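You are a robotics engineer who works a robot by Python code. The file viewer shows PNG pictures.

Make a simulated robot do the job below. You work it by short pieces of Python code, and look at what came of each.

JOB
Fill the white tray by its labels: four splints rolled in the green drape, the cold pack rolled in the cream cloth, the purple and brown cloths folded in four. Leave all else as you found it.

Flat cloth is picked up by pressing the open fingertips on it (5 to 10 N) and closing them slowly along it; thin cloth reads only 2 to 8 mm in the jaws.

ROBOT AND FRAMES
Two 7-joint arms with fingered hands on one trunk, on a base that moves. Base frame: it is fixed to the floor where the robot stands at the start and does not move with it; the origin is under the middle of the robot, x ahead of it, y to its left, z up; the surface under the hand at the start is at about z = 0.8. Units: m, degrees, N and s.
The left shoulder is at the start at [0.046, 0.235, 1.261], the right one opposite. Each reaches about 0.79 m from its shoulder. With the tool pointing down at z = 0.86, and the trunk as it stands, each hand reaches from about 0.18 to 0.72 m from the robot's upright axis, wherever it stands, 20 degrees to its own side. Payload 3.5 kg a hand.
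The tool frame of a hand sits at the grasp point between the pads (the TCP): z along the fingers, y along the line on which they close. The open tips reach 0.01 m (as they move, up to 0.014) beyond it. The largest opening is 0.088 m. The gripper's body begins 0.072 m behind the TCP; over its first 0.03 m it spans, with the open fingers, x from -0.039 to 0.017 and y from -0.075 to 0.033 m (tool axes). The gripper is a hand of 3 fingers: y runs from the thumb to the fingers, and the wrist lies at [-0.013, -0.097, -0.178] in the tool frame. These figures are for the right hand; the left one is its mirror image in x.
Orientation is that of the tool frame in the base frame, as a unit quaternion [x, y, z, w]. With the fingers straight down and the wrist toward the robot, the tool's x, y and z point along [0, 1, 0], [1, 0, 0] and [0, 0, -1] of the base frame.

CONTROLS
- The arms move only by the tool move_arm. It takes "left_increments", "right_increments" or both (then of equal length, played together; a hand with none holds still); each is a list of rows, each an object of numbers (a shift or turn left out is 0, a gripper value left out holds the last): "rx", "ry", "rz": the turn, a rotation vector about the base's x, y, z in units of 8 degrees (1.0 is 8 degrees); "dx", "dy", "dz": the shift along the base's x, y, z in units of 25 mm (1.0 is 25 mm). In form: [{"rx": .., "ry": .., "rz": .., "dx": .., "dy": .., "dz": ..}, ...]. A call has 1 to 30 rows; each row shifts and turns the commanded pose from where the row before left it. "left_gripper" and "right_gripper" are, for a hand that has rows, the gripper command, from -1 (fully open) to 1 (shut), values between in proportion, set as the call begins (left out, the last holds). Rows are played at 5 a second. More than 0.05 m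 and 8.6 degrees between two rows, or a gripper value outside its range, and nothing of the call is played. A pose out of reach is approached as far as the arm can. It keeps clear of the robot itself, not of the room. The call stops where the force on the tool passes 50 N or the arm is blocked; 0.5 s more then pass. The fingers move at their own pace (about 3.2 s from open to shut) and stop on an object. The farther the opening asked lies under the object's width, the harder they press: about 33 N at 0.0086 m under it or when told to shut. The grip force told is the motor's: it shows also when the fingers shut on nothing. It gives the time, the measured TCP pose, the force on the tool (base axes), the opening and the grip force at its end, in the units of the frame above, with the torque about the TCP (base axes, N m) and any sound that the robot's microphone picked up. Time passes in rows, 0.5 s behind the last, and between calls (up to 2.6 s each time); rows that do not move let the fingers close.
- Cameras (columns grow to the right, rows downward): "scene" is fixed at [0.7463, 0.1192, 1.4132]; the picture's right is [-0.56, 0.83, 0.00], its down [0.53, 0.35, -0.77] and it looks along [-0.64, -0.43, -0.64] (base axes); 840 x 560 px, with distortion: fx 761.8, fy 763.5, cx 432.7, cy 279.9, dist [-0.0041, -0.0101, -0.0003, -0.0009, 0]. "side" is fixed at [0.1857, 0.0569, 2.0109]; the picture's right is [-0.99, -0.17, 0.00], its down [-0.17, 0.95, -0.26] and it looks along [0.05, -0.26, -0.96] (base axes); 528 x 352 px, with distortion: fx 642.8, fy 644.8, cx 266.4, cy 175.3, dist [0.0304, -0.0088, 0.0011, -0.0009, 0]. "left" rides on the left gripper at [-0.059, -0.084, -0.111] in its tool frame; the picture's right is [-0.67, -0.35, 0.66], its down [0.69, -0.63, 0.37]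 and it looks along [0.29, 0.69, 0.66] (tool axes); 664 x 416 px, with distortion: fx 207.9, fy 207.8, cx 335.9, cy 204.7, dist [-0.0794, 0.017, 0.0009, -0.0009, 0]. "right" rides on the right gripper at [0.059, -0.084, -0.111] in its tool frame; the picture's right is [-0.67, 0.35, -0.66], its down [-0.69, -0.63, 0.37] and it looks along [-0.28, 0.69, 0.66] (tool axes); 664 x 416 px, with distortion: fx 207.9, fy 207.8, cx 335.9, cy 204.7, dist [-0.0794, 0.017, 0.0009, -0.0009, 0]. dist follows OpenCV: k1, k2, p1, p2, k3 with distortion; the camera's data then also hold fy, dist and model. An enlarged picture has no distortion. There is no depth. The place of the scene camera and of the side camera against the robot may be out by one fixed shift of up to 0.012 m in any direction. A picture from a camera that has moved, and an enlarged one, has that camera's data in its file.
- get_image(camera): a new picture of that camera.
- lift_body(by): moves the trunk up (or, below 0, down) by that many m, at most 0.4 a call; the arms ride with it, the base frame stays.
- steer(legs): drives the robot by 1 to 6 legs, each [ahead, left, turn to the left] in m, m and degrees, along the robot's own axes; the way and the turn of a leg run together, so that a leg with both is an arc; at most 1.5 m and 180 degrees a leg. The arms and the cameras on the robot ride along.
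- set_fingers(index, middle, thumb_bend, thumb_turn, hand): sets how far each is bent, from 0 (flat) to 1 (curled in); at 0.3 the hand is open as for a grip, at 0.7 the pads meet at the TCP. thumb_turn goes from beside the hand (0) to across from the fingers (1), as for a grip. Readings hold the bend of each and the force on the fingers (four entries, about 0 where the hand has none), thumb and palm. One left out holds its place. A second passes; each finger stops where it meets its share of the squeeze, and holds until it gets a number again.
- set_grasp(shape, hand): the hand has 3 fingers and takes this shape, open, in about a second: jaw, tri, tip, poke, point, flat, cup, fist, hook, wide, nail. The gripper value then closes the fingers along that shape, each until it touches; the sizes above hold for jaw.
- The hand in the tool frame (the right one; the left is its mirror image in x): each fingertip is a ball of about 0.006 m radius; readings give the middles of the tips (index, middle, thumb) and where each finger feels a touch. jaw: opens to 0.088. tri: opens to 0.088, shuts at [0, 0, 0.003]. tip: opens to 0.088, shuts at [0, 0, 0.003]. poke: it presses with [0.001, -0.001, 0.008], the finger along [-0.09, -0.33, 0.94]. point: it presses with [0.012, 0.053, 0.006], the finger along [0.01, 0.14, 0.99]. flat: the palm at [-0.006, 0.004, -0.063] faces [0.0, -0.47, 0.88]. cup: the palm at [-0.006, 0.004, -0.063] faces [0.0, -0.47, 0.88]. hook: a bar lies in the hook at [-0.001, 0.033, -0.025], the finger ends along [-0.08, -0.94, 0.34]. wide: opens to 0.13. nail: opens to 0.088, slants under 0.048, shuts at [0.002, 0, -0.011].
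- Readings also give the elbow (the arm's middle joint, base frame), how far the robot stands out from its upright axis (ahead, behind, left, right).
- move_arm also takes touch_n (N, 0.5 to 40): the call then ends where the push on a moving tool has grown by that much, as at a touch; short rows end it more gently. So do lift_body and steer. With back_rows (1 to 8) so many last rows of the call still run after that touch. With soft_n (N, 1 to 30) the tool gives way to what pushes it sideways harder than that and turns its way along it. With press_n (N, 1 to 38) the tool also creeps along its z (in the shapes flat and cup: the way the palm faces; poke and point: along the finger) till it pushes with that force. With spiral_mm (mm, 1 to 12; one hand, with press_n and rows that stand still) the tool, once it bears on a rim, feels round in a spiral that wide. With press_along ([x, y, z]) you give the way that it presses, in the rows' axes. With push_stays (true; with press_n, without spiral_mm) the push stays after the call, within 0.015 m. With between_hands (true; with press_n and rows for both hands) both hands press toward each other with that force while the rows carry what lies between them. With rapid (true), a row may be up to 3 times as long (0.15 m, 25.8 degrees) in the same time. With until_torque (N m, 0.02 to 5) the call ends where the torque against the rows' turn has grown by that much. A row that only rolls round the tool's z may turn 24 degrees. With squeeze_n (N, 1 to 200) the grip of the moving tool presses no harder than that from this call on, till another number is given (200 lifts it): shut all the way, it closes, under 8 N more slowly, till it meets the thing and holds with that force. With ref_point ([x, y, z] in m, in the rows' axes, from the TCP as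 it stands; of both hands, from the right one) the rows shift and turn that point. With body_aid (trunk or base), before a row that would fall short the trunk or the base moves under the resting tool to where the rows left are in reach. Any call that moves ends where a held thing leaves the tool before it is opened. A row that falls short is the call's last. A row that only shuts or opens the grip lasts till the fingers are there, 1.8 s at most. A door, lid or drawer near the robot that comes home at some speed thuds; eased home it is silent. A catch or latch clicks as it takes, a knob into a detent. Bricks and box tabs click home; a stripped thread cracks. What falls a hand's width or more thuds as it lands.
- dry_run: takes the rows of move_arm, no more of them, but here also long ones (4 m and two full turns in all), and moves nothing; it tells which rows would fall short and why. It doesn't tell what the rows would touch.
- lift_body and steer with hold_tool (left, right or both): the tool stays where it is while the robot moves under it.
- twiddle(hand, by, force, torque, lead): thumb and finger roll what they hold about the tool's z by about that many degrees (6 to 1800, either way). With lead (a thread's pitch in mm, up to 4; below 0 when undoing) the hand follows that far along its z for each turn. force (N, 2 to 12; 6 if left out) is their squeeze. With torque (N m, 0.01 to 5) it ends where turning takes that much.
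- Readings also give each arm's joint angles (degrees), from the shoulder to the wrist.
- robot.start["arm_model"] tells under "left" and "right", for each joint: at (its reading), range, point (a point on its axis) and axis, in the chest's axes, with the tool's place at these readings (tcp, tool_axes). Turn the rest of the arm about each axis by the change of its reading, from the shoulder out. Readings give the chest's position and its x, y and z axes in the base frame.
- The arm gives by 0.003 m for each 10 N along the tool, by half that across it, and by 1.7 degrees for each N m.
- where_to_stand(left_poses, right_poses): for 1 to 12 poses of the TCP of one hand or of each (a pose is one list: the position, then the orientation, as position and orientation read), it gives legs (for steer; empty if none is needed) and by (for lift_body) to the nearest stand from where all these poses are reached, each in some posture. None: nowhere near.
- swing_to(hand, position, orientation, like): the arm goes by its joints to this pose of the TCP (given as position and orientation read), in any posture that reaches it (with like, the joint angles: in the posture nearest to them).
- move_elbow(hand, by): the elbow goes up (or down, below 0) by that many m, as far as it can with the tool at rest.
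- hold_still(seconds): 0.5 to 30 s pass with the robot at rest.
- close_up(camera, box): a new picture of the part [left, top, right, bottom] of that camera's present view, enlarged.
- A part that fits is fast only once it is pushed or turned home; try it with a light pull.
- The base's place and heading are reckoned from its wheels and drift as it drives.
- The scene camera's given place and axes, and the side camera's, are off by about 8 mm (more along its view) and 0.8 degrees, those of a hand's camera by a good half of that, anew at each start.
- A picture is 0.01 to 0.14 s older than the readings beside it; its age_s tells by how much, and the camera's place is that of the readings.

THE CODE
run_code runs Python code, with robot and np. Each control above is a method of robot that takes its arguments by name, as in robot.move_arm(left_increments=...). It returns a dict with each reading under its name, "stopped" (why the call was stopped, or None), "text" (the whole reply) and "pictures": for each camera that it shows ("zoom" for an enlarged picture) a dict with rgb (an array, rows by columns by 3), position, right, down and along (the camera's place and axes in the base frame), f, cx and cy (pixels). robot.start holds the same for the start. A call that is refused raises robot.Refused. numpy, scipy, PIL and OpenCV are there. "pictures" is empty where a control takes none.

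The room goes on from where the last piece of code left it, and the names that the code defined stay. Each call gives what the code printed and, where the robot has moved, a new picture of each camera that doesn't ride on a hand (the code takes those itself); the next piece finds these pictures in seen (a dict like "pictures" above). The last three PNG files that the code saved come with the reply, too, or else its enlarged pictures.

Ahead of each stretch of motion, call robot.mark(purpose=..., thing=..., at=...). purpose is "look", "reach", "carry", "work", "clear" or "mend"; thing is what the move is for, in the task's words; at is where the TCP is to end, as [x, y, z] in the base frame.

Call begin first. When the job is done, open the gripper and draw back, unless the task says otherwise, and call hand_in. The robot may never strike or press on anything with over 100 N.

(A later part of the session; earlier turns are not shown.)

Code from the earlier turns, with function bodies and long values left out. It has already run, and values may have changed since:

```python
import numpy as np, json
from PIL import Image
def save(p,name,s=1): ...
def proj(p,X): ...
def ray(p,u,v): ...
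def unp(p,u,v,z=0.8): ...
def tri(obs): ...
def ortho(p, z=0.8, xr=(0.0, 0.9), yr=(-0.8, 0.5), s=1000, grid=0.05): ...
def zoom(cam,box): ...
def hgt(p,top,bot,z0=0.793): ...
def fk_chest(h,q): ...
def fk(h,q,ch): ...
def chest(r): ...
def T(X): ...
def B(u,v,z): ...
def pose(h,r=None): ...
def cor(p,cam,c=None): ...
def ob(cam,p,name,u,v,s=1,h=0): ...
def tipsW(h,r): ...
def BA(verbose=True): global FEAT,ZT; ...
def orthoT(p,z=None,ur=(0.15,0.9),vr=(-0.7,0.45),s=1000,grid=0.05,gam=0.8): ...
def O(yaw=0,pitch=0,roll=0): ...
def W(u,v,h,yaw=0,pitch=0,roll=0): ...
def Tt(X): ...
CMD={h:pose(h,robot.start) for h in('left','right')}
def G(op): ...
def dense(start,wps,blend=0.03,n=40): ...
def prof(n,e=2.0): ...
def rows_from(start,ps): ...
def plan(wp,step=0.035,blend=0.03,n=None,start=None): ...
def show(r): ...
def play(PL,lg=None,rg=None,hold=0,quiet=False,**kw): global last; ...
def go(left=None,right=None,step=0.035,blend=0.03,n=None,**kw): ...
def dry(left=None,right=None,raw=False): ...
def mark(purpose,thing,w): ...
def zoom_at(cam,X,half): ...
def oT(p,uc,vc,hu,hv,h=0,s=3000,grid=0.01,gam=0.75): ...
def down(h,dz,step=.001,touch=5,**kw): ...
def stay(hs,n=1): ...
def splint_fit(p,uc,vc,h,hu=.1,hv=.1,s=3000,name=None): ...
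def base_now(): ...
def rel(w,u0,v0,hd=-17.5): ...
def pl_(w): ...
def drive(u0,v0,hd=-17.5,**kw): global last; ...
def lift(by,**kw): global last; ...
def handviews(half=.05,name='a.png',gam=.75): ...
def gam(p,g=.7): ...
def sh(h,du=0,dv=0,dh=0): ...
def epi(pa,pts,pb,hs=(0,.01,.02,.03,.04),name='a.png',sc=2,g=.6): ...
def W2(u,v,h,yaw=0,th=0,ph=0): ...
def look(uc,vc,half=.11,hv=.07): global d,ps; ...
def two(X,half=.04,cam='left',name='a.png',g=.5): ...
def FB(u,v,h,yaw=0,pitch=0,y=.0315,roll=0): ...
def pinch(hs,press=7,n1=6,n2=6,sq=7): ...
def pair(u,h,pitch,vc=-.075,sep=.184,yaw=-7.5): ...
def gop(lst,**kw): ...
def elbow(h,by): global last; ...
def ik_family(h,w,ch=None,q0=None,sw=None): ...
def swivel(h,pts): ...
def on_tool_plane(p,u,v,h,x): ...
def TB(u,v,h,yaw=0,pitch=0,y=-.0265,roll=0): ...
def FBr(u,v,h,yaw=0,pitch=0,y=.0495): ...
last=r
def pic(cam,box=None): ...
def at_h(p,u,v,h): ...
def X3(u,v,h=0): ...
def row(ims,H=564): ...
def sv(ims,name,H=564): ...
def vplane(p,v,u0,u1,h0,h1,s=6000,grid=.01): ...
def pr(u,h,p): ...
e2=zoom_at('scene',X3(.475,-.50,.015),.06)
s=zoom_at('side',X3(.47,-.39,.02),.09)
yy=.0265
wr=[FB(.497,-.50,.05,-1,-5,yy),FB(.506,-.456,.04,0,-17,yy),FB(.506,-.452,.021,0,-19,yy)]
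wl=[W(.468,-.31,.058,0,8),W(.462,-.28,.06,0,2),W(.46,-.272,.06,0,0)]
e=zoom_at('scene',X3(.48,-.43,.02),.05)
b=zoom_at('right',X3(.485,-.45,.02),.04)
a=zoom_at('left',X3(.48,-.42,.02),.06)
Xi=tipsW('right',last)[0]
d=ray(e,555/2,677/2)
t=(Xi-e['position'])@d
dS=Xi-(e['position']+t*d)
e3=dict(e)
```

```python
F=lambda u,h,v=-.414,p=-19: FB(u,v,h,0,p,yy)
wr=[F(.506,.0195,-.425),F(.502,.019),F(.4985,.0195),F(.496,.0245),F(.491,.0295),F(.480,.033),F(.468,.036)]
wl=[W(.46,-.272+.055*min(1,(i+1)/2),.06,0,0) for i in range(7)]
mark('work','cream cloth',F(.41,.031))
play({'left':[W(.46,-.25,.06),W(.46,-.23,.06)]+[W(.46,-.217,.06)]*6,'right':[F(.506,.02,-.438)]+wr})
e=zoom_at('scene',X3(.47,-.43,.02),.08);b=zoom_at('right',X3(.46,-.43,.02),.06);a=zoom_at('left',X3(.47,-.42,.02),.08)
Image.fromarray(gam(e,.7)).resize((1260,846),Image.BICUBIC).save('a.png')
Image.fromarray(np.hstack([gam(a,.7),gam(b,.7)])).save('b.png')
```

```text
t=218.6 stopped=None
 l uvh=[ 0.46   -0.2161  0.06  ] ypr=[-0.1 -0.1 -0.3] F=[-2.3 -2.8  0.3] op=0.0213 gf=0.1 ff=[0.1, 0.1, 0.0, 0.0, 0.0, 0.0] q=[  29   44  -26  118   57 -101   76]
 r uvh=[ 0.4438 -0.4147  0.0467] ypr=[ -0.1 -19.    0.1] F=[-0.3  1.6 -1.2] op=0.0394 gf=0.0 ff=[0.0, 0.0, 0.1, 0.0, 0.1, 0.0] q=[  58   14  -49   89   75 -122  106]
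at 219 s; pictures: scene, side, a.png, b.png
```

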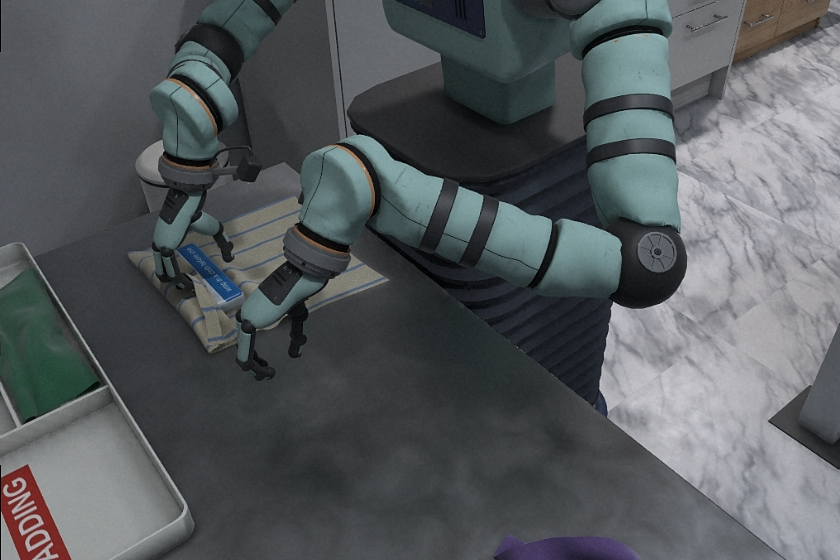

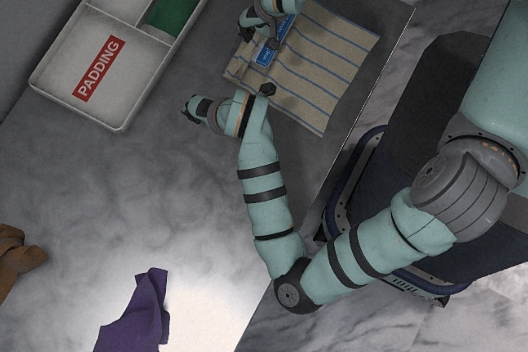

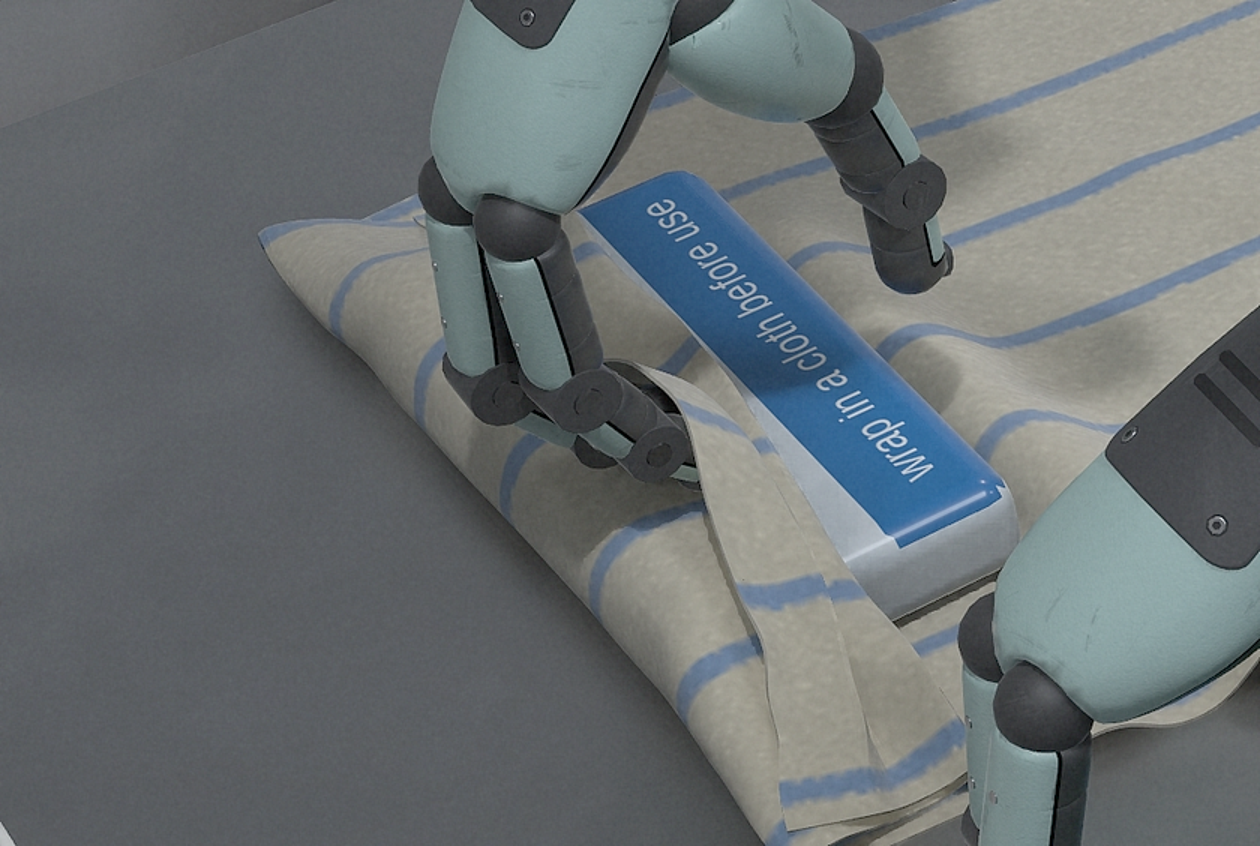

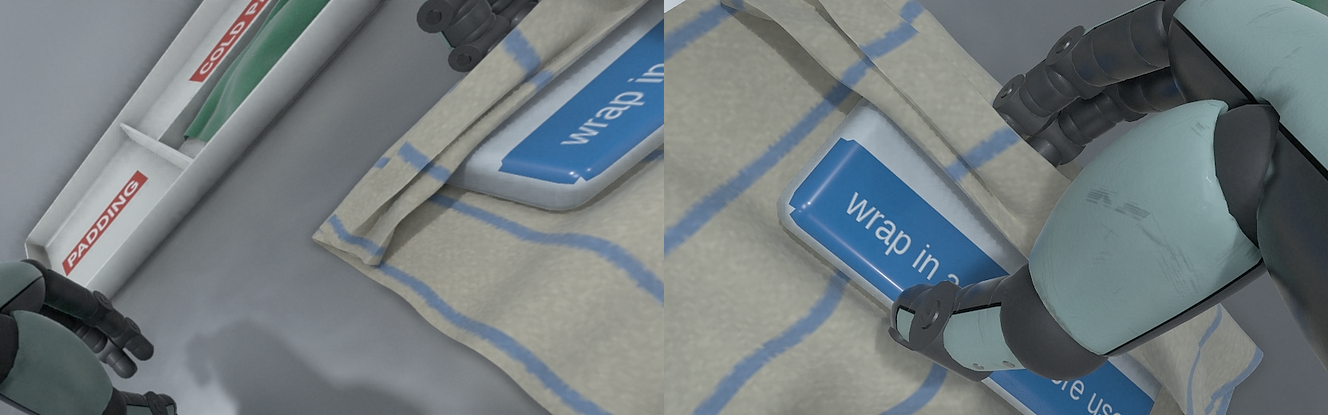

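```python
wr=[F(.458,.039,p=-17),F(.447,.040,-.416,p=-14),F(.436,.037,-.418,p=-11),F(.425,.032,-.42,p=-8),F(.413,.0305,-.422,p=-6)]
play({'right':wr})
e=zoom_at('scene',X3(.46,-.44,.02),.09);b=zoom_at('right',X3(.45,-.43,.02),.08);a=zoom_at('left',X3(.46,-.42,.02),.1)
Image.fromarray(gam(e,.7)).resize((1260,846),Image.BICUBIC).save('a.png')
Image.fromarray(np.hstack([gam(a,.7),gam(b,.7)])).save('b.png')
```

```text
t=220.7 stopped=None
 l uvh=[ 0.4601 -0.2163  0.06  ] ypr=[-0.1 -0.1 -0.3] F=[-2.3 -2.7  0.2] op=0.0213 gf=0.0 ff=[0.0, 0.0, 0.1, 0.1, 0.1, 0.1] q=[  29   44  -26  118   57 -101   76]
 r uvh=[ 0.3872 -0.4228  0.0373] ypr=[ 0.2 -6.2  0.1] F=[-0.   0.7  0.1] op=0.0394 gf=0.0 ff=[0.0, 0.0, 0.1, 0.0, 0.0, 0.0] q=[  50   18  -57  109   62 -128  119]
at 221 s; pictures: scene, side, a.png, b.png
```

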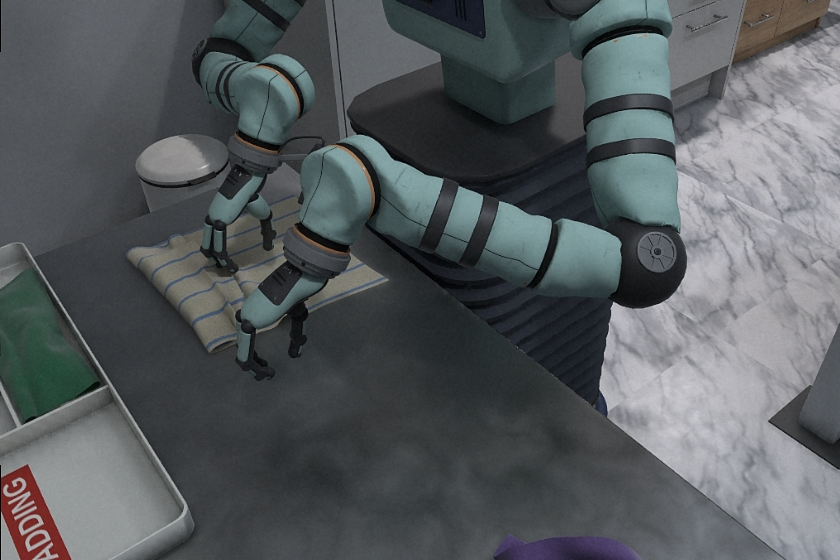

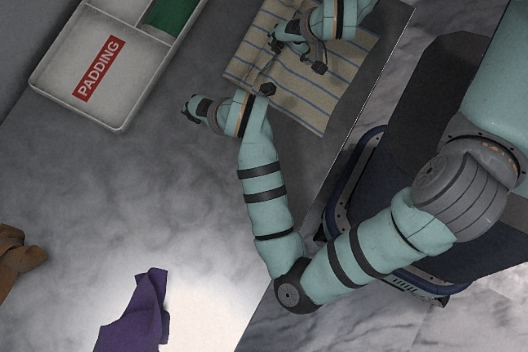

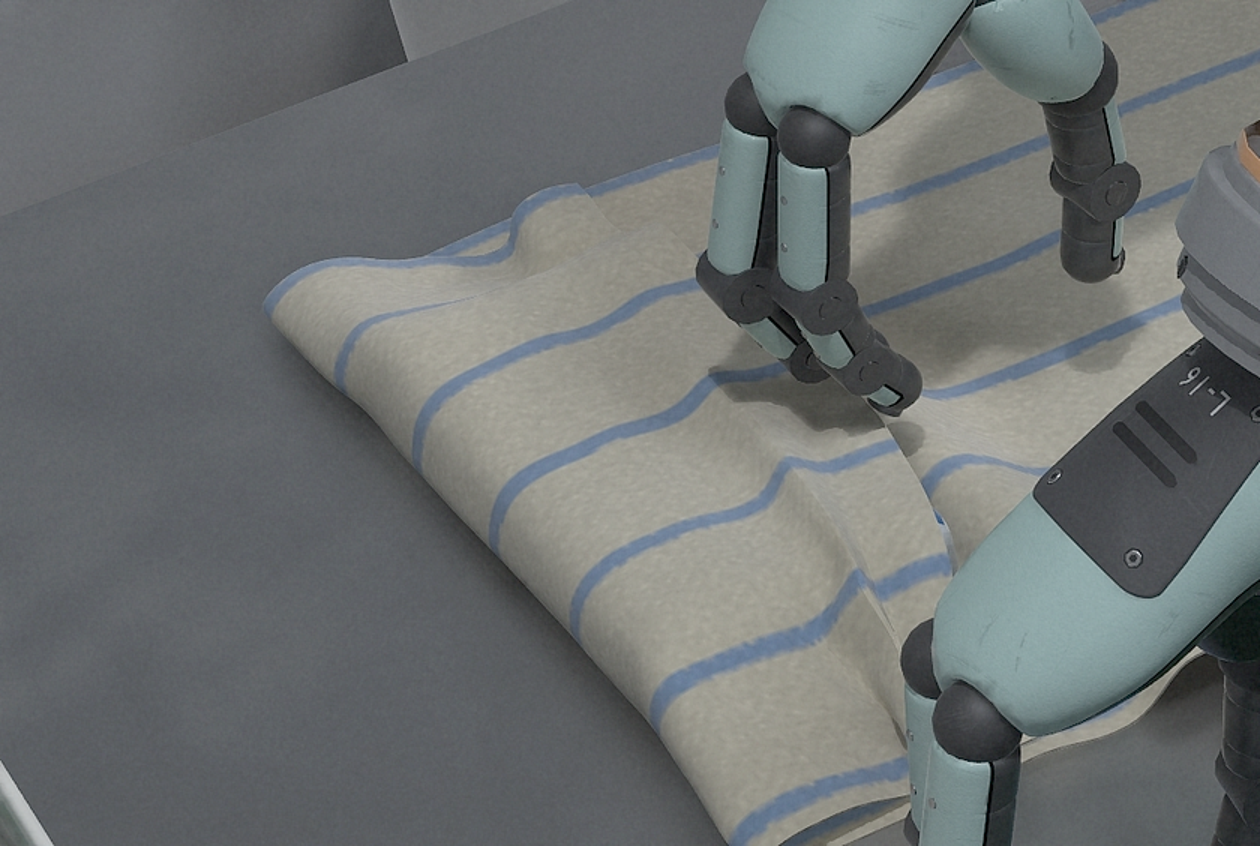

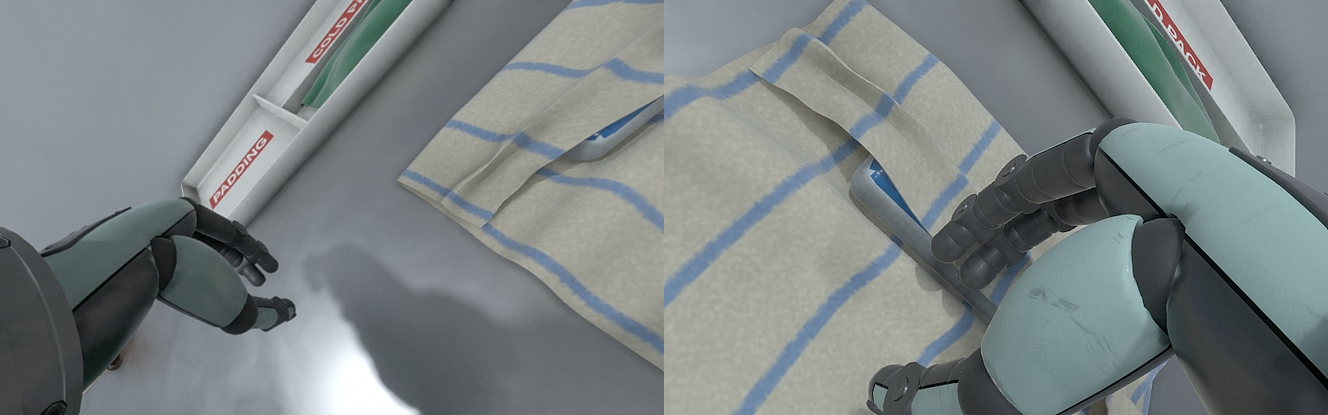

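```python
s=zoom_at('side',X3(.36,-.42,.0),.17);e=zoom_at('scene',X3(.34,-.45,.0),.15)
Image.fromarray(np.hstack([oT(s,.36,-.43,.16,.16,0.002,s=2500,grid=.02),oT(e,.36,-.43,.16,.16,0.002,s=2500,grid=.02)])).save('a.png')
print(last['left_elbow'],last['right_elbow'],last['chest position'],base_now())
dry(left=[W(.36,-.28,.06,0),W(.28,-.345,.04,0),W(.28,-.345,.01,0)],right=[W(.33,-.49,.05,0),W(.278,-.53,.04,0),W(.278,-.53,.01,0)])
```

```text
[0.149, -0.047, 0.961] [0.024, -0.738, 0.954] [-0.1494, -0.3969, 1.1627] (array([-0.1581, -0.3958,  0.    ]), -17.8)
every row is in reach
left fingertips at the last pose, as now bent (base frame): [[0.176, -0.41, 0.807], [0.181, -0.397, 0.808], [0.145, -0.395, 0.808]]
right fingertips at the last pose, as now bent (base frame): [[0.131, -0.578, 0.807], [0.126, -0.592, 0.807], [0.079, -0.567, 0.808]]
at 221 s; pictures: scene, side, a.png
```

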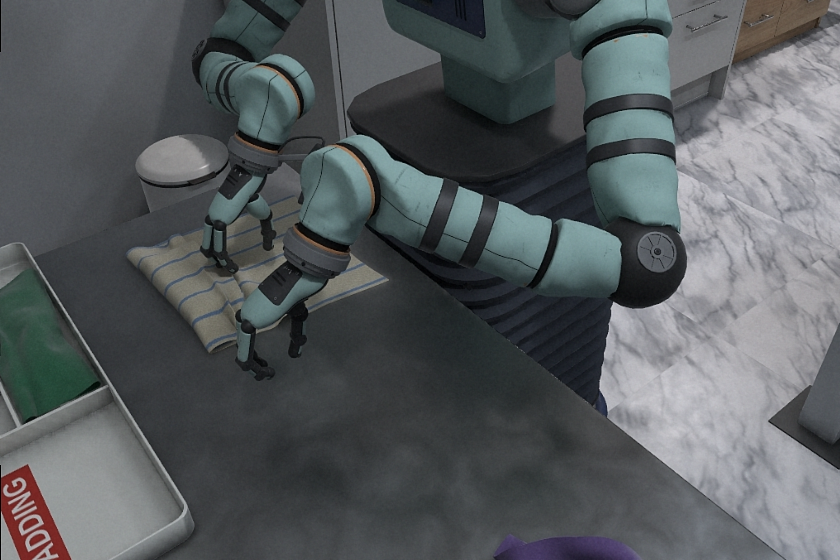

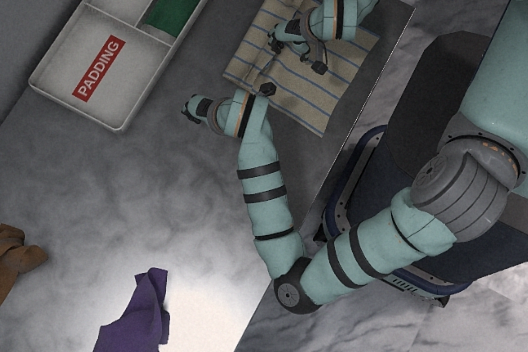

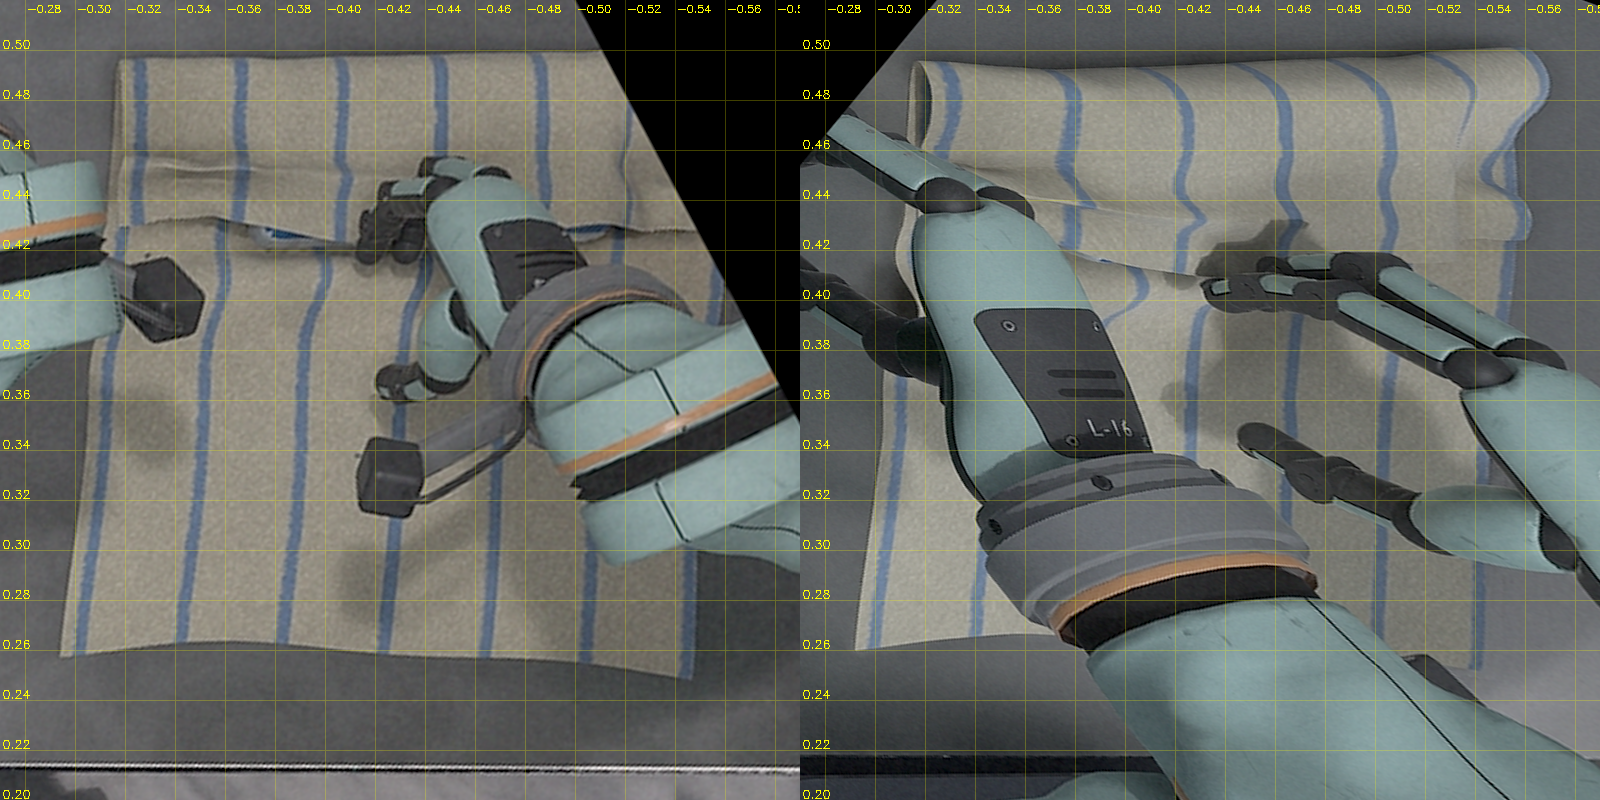

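```python
L1,R1=W(.290,-.343,.015,-2,1.5),W(.282,-.527,.015,-3,1.5)
mark('reach','cream cloth',L1)
go(left=[W(.39,-.25,.06,0),W(.30,-.335,.04,-2,1),L1],right=[W(.35,-.47,.05,-1,-2),W(.288,-.524,.036,-3,1),R1],n=11,blend=.02,lg=G(.034),rg=G(.034))
for h in CMD: print([Tt(x).round(4) for x in tipsW(h,last)],Tt(np.array(last[h+'_elbow'])).round(3))
a=zoom_at('left',CMD['left'][0],.07);b=zoom_at('right',CMD['right'][0],.07)
Image.fromarray(np.hstack([oT(a,.29,-.36,.06,.07,0.001,s=5000),oT(b,.285,-.51,.06,.07,0.001,s=5000)])).save('a.png')
```

```text
t=224.1 stopped=None
 l uvh=[ 0.2893 -0.3436  0.0148] ypr=[-1.9  1.6  0.3] F=[-2.2 -2.3  1.4] op=0.0324 gf=0.1 ff=[0.0, 0.0, 0.1, 0.1, 0.0, 0.0] q=[  17   29  -54  138   33 -123  102]
 r uvh=[ 0.2812 -0.5263  0.0141] ypr=[-3.   1.6 -0.3] F=[0.8 0.  1.6] op=0.0346 gf=0.1 ff=[0.0, 0.0, 0.1, 0.1, 0.1, 0.0] q=[  32   35  -68  138   47 -135  132]
[array([ 0.3126, -0.3494,  0.0119]), array([ 0.3132, -0.335 ,  0.0119]), array([ 0.2663, -0.3433,  0.0116])] [ 0.094 -0.076  0.09 ]
[array([ 0.3038, -0.5229,  0.0129]), array([ 0.3046, -0.5363,  0.0121]), array([ 0.2576, -0.525 ,  0.0097])] [ 0.165 -0.813  0.127]
at 224 s; pictures: scene, side, a.png
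```

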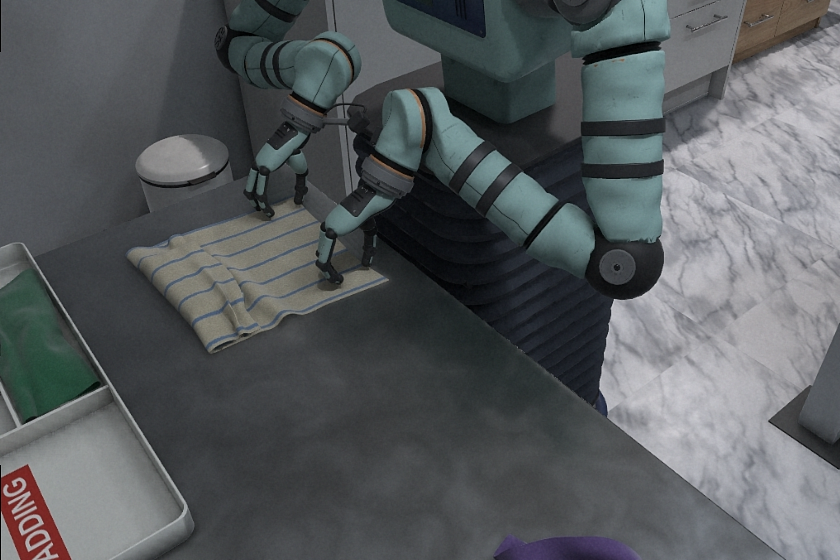

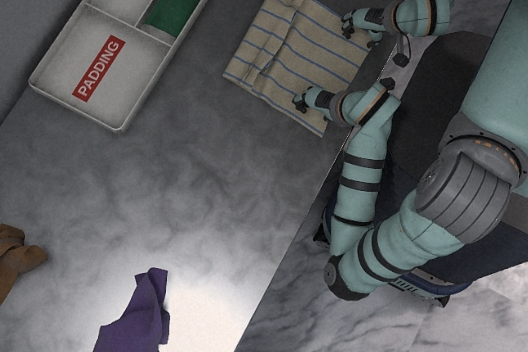

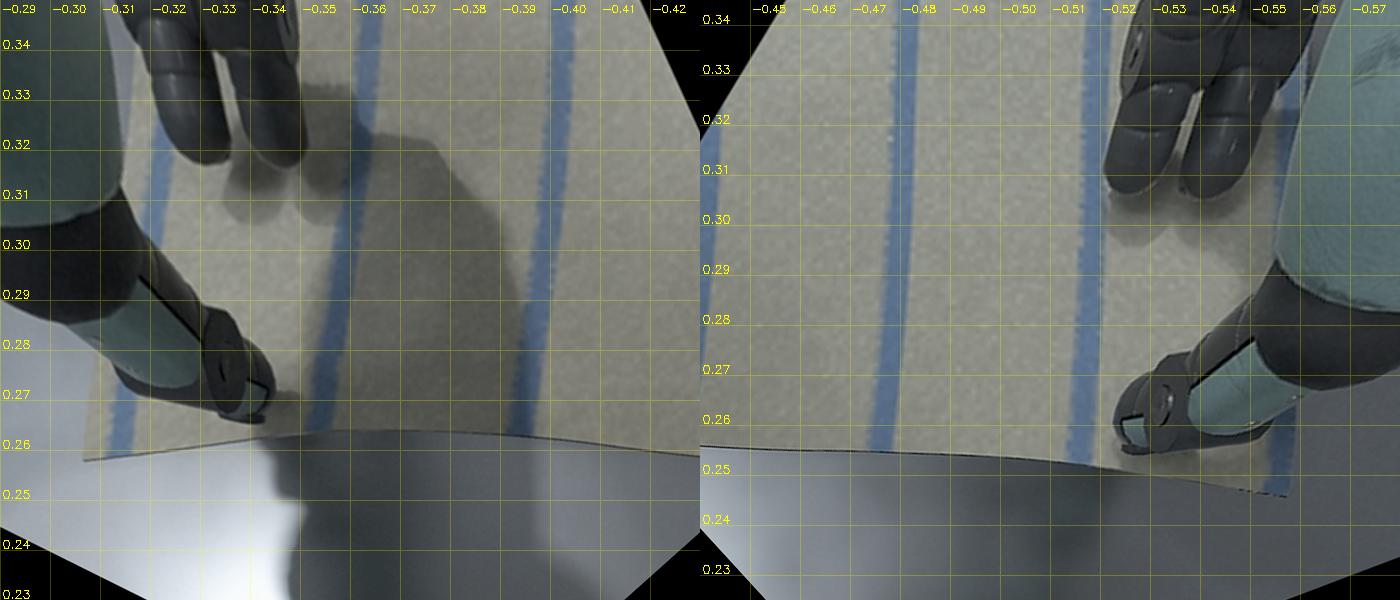

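```python
L1,R1=W(.2925,-.343,.0103,-2,1.5),W(.282,-.527,.0106,-3,-0.5)
mark('reach','cream cloth',L1)
go(left=L1,right=R1,n=2,quiet=True)
pinch(['left','right'])
look(.34,-.44,.14,.06)
```

```text
t=226.4 stopped=None
 l uvh=[ 0.2932 -0.3424  0.0092] ypr=[-1.9  1.1 -0.1] F=[-1.7 -1.8  6.8] op=0.0348 gf=0.0 ff=[0.0, 0.1, 0.1, 0.0, 0.0, 0.0] q=[  17   30  -53  136   33 -121  102]
 r uvh=[ 0.2821 -0.5266  0.0088] ypr=[-3.  -0.4  0.2] F=[-0.4  1.1  6.3] op=0.0348 gf=0.0 ff=[0.1, 0.0, 0.0, 0.0, 0.0, 0.0] q=[  32   36  -68  137   48 -132  131]
[('left', [[-0.0051, 0.0234, 0.0035], [0.0093, 0.0236, 0.0036], [-0.0004, -0.0236, 0.0026]]), ('right', [[0.0046, 0.0223, 0.0018], [-0.0087, 0.0238, 0.0027], [0.0, -0.0241, 0.0018]])]
t=229.8 stopped=None
 l uvh=[ 0.2925 -0.3426  0.0096] ypr=[-1.8  1.3 -0.2] F=[-1.2 -3.7  6.4] op=0.0000 gf=7.3 ff=[0.0, 0.0, 0.0, 0.0, 0.0, 0.0] q=[  17   30  -53  136   33 -121  102]
 r uvh=[ 0.2822 -0.526   0.0095] ypr=[-3.  -0.6  0.1] F=[-1.1  2.5  6.8] op=0.0000 gf=6.8 ff=[0.0, 0.0, 0.1, 0.0, 0.3, 0.0] q=[  32   36  -67  137   48 -132  131]
[('left', [[-0.0063, 0.0015, 0.0033], [0.009, -0.0002, 0.0038], [-0.0003, -0.0094, 0.0031]]), ('right', [[0.0054, 0.0043, 0.0042], [-0.0099, 0.0021, 0.0044], [0.0, -0.0068, 0.0036]])]
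at 230 s; pictures: scene, side, b.png, c.png, a.png
```

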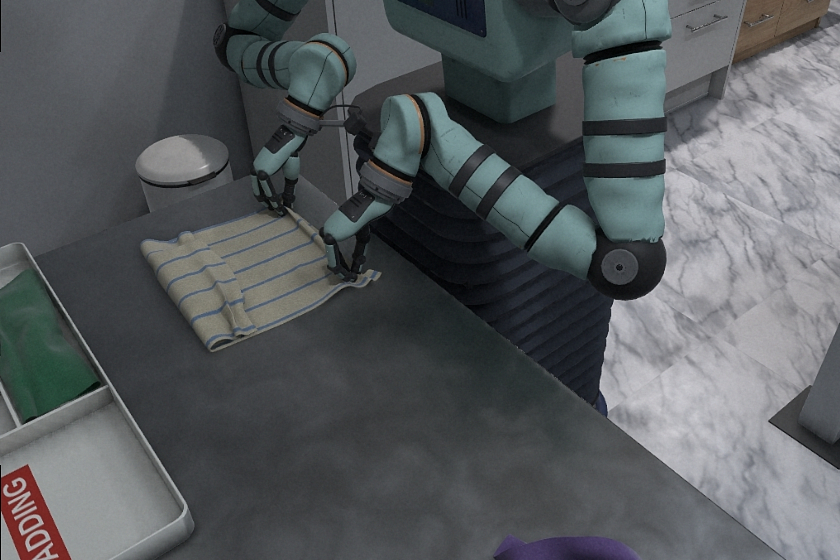

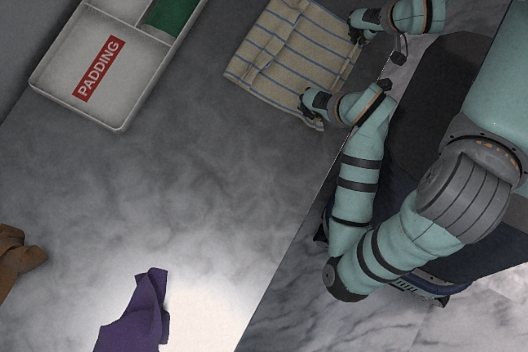

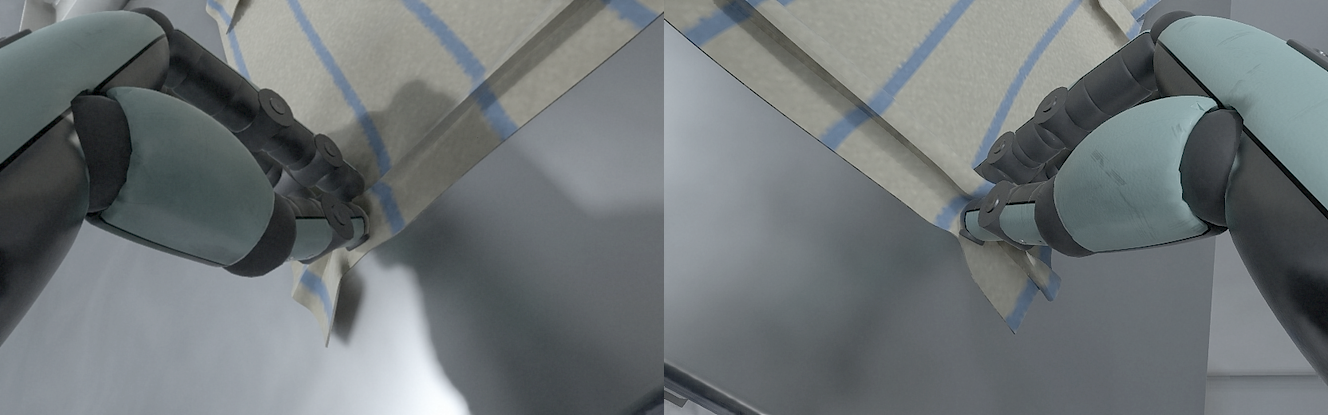

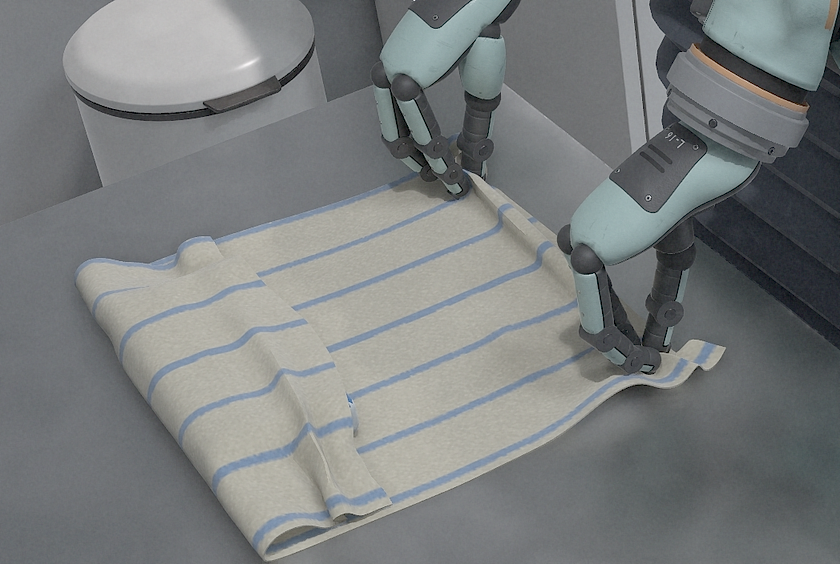

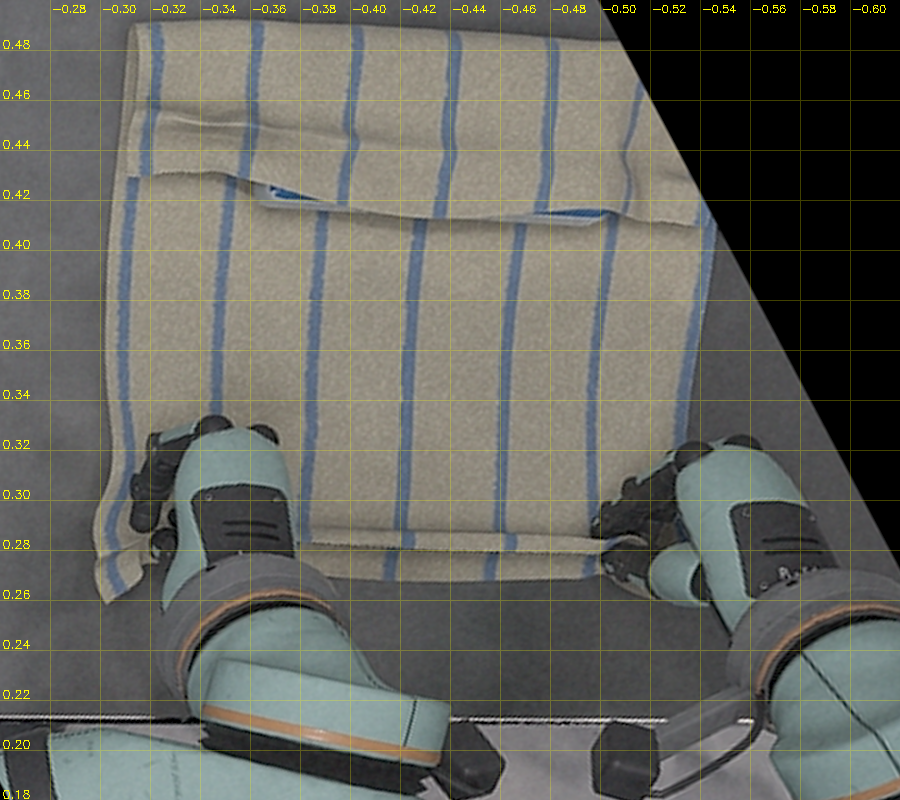

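```python
dd=np.array([np.cos(np.radians(-3.2)),np.sin(np.radians(-3.2))]);l0=np.array([.2925,-.3426]);r0=np.array([.2822,-.526])
def ps_(s,h,p=0,spread=.001):
    l=l0+s*dd;r=r0+s*dd
    return W(l[0],l[1]+spread,h,-2,p),W(r[0],r[1]-spread,h,-3.5,p)
arc=[ps_(.127-.123*np.cos(np.radians(t)),.008+.123*np.sin(np.radians(t)),2) for t in (8,20,35,50)]
mark('work','cream cloth',ps_(.224,.014,-10)[0])
gop(arc,n=6,blend=.01)
look(.38,-.44,.16,.1)
```

```text
t=231.5 stopped=None
 l uvh=[ 0.341  -0.3448  0.0995] ypr=[-2.3  1.9  0.2] F=[-2.4 -5.1 -0.7] op=0.0000 gf=7.2 ff=[0.1, 0.0, 0.0, 0.1, 0.0, 0.0] q=[  22   14  -35  139   54 -147   98]
 r uvh=[ 0.3306 -0.5303  0.0999] ypr=[-3.3  1.9 -0.1] F=[-0.4  3.1 -1. ] op=0.0000 gf=6.9 ff=[0.0, 0.0, 0.1, 0.1, 0.0, 0.0] q=[  32   25  -45  140   74 -161  133]
at 231 s; pictures: scene, side, b.png, c.png, a.png
```

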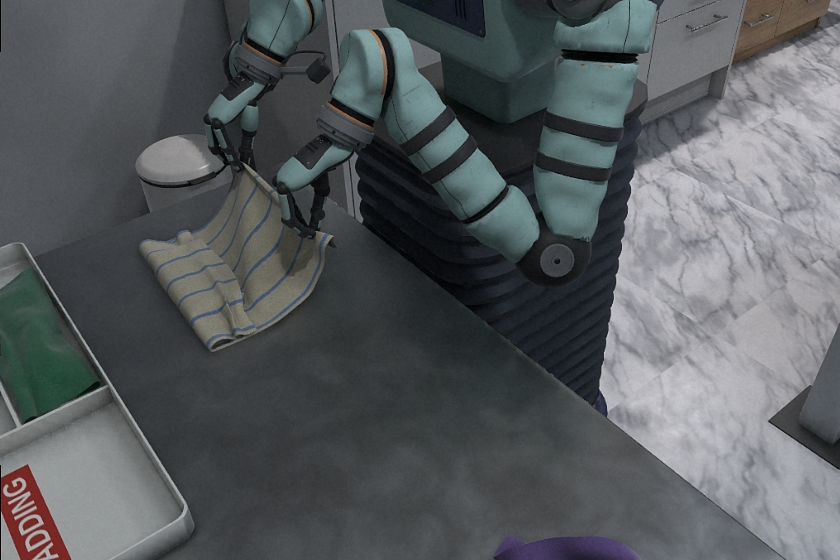

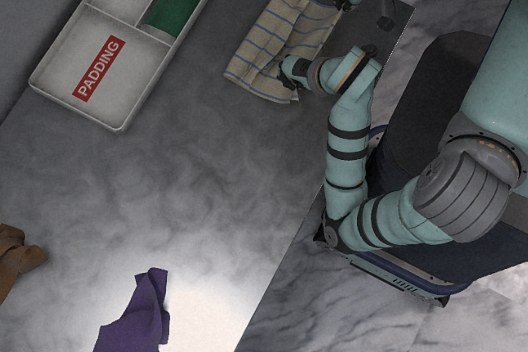

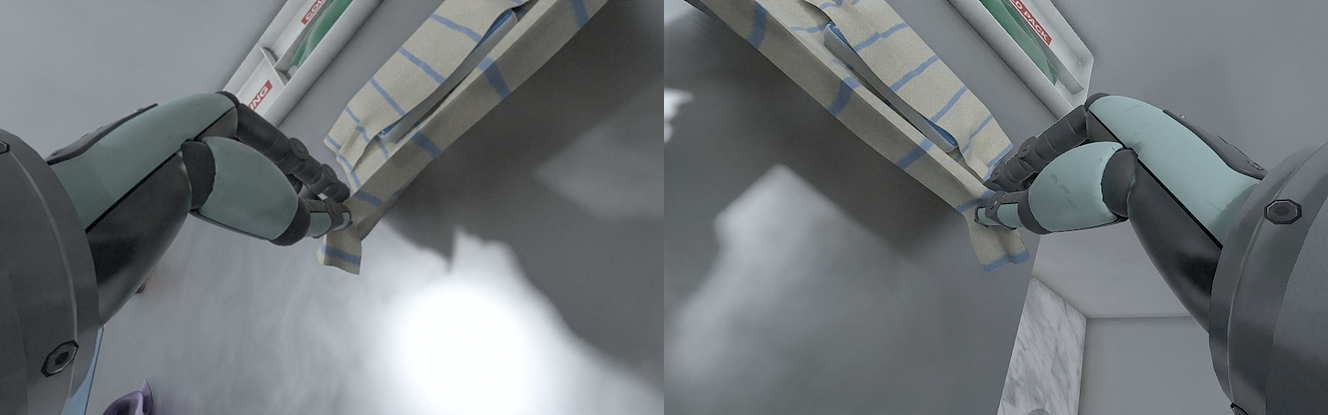

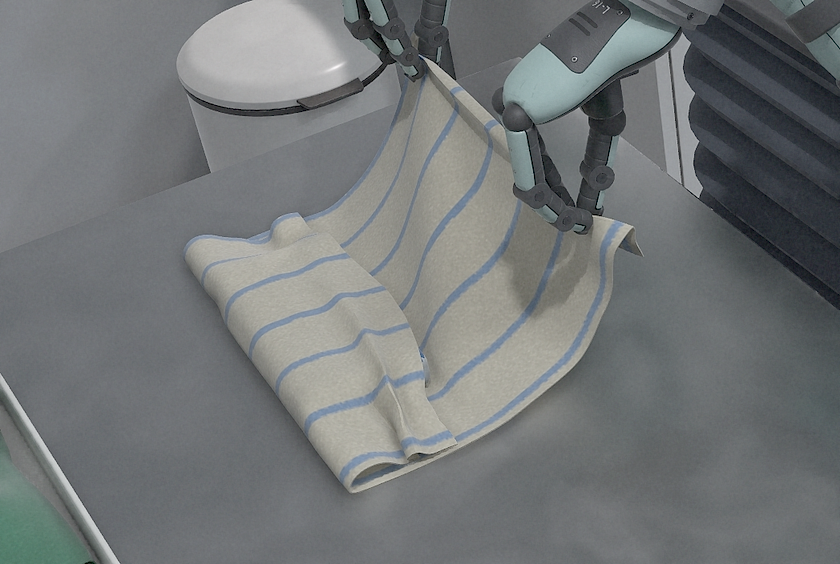

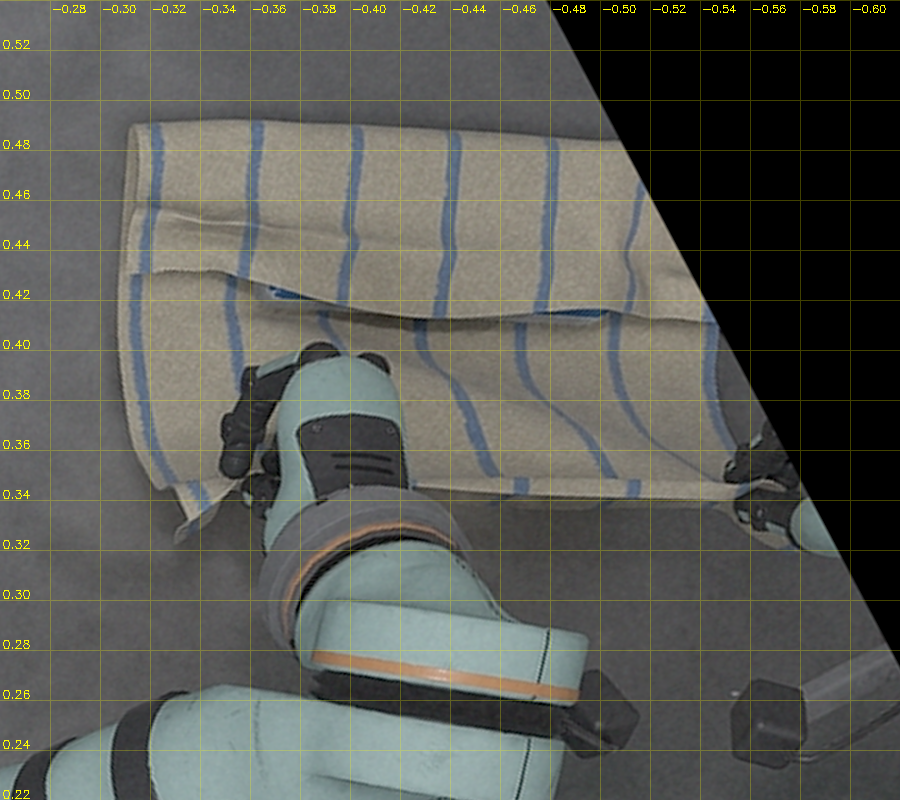

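```python
c_=lambda t:np.cos(np.radians(t));s_=lambda t:np.sin(np.radians(t))
arc=[ps_(.127-.122*c_(t),.007+.122*s_(t),p,0) for t,p in ((65,10),(80,13),(92,12))]+[ps_(.127-.099*c_(t),.030+.099*s_(t),p,0) for t,p in ((112,8),(132,3),(150,-2),(166,-7))]+[ps_(.225,.036,-10,0)]
dry(left=[x[0] for x in arc],right=[x[1] for x in arc])
gop(arc,n=11,blend=.01)
look(.46,-.44,.12,.1)
```

```text
every row is in reach
left fingertips at the last pose, as now bent (base frame): [[0.384, -0.487, 0.834], [0.387, -0.472, 0.834], [0.376, -0.477, 0.836]]
right fingertips at the last pose, as now bent (base frame): [[0.326, -0.65, 0.832], [0.317, -0.663, 0.832], [0.314, -0.651, 0.834]]
t=234.0 stopped=None
 l uvh=[ 0.5164 -0.3546  0.0355] ypr=[-1.9 -9.8 -0.1] F=[-2.9 -2.1 -0.1] op=0.0000 gf=6.8 ff=[0.0, 0.1, 0.0, 0.1, 0.1, 0.1] q=[  48   20  -34   90   56 -109   78]
 r uvh=[ 0.5068 -0.5383  0.0357] ypr=[-3.9 -9.7 -0.2] F=[0.1 2.  0.3] op=0.0000 gf=7.3 ff=[0.1, 0.0, 0.0, 0.1, 0.0, 0.0] q=[  54   32  -47   94   64 -105   94]
at 234 s; pictures: scene, side, b.png, c.png, a.png
```

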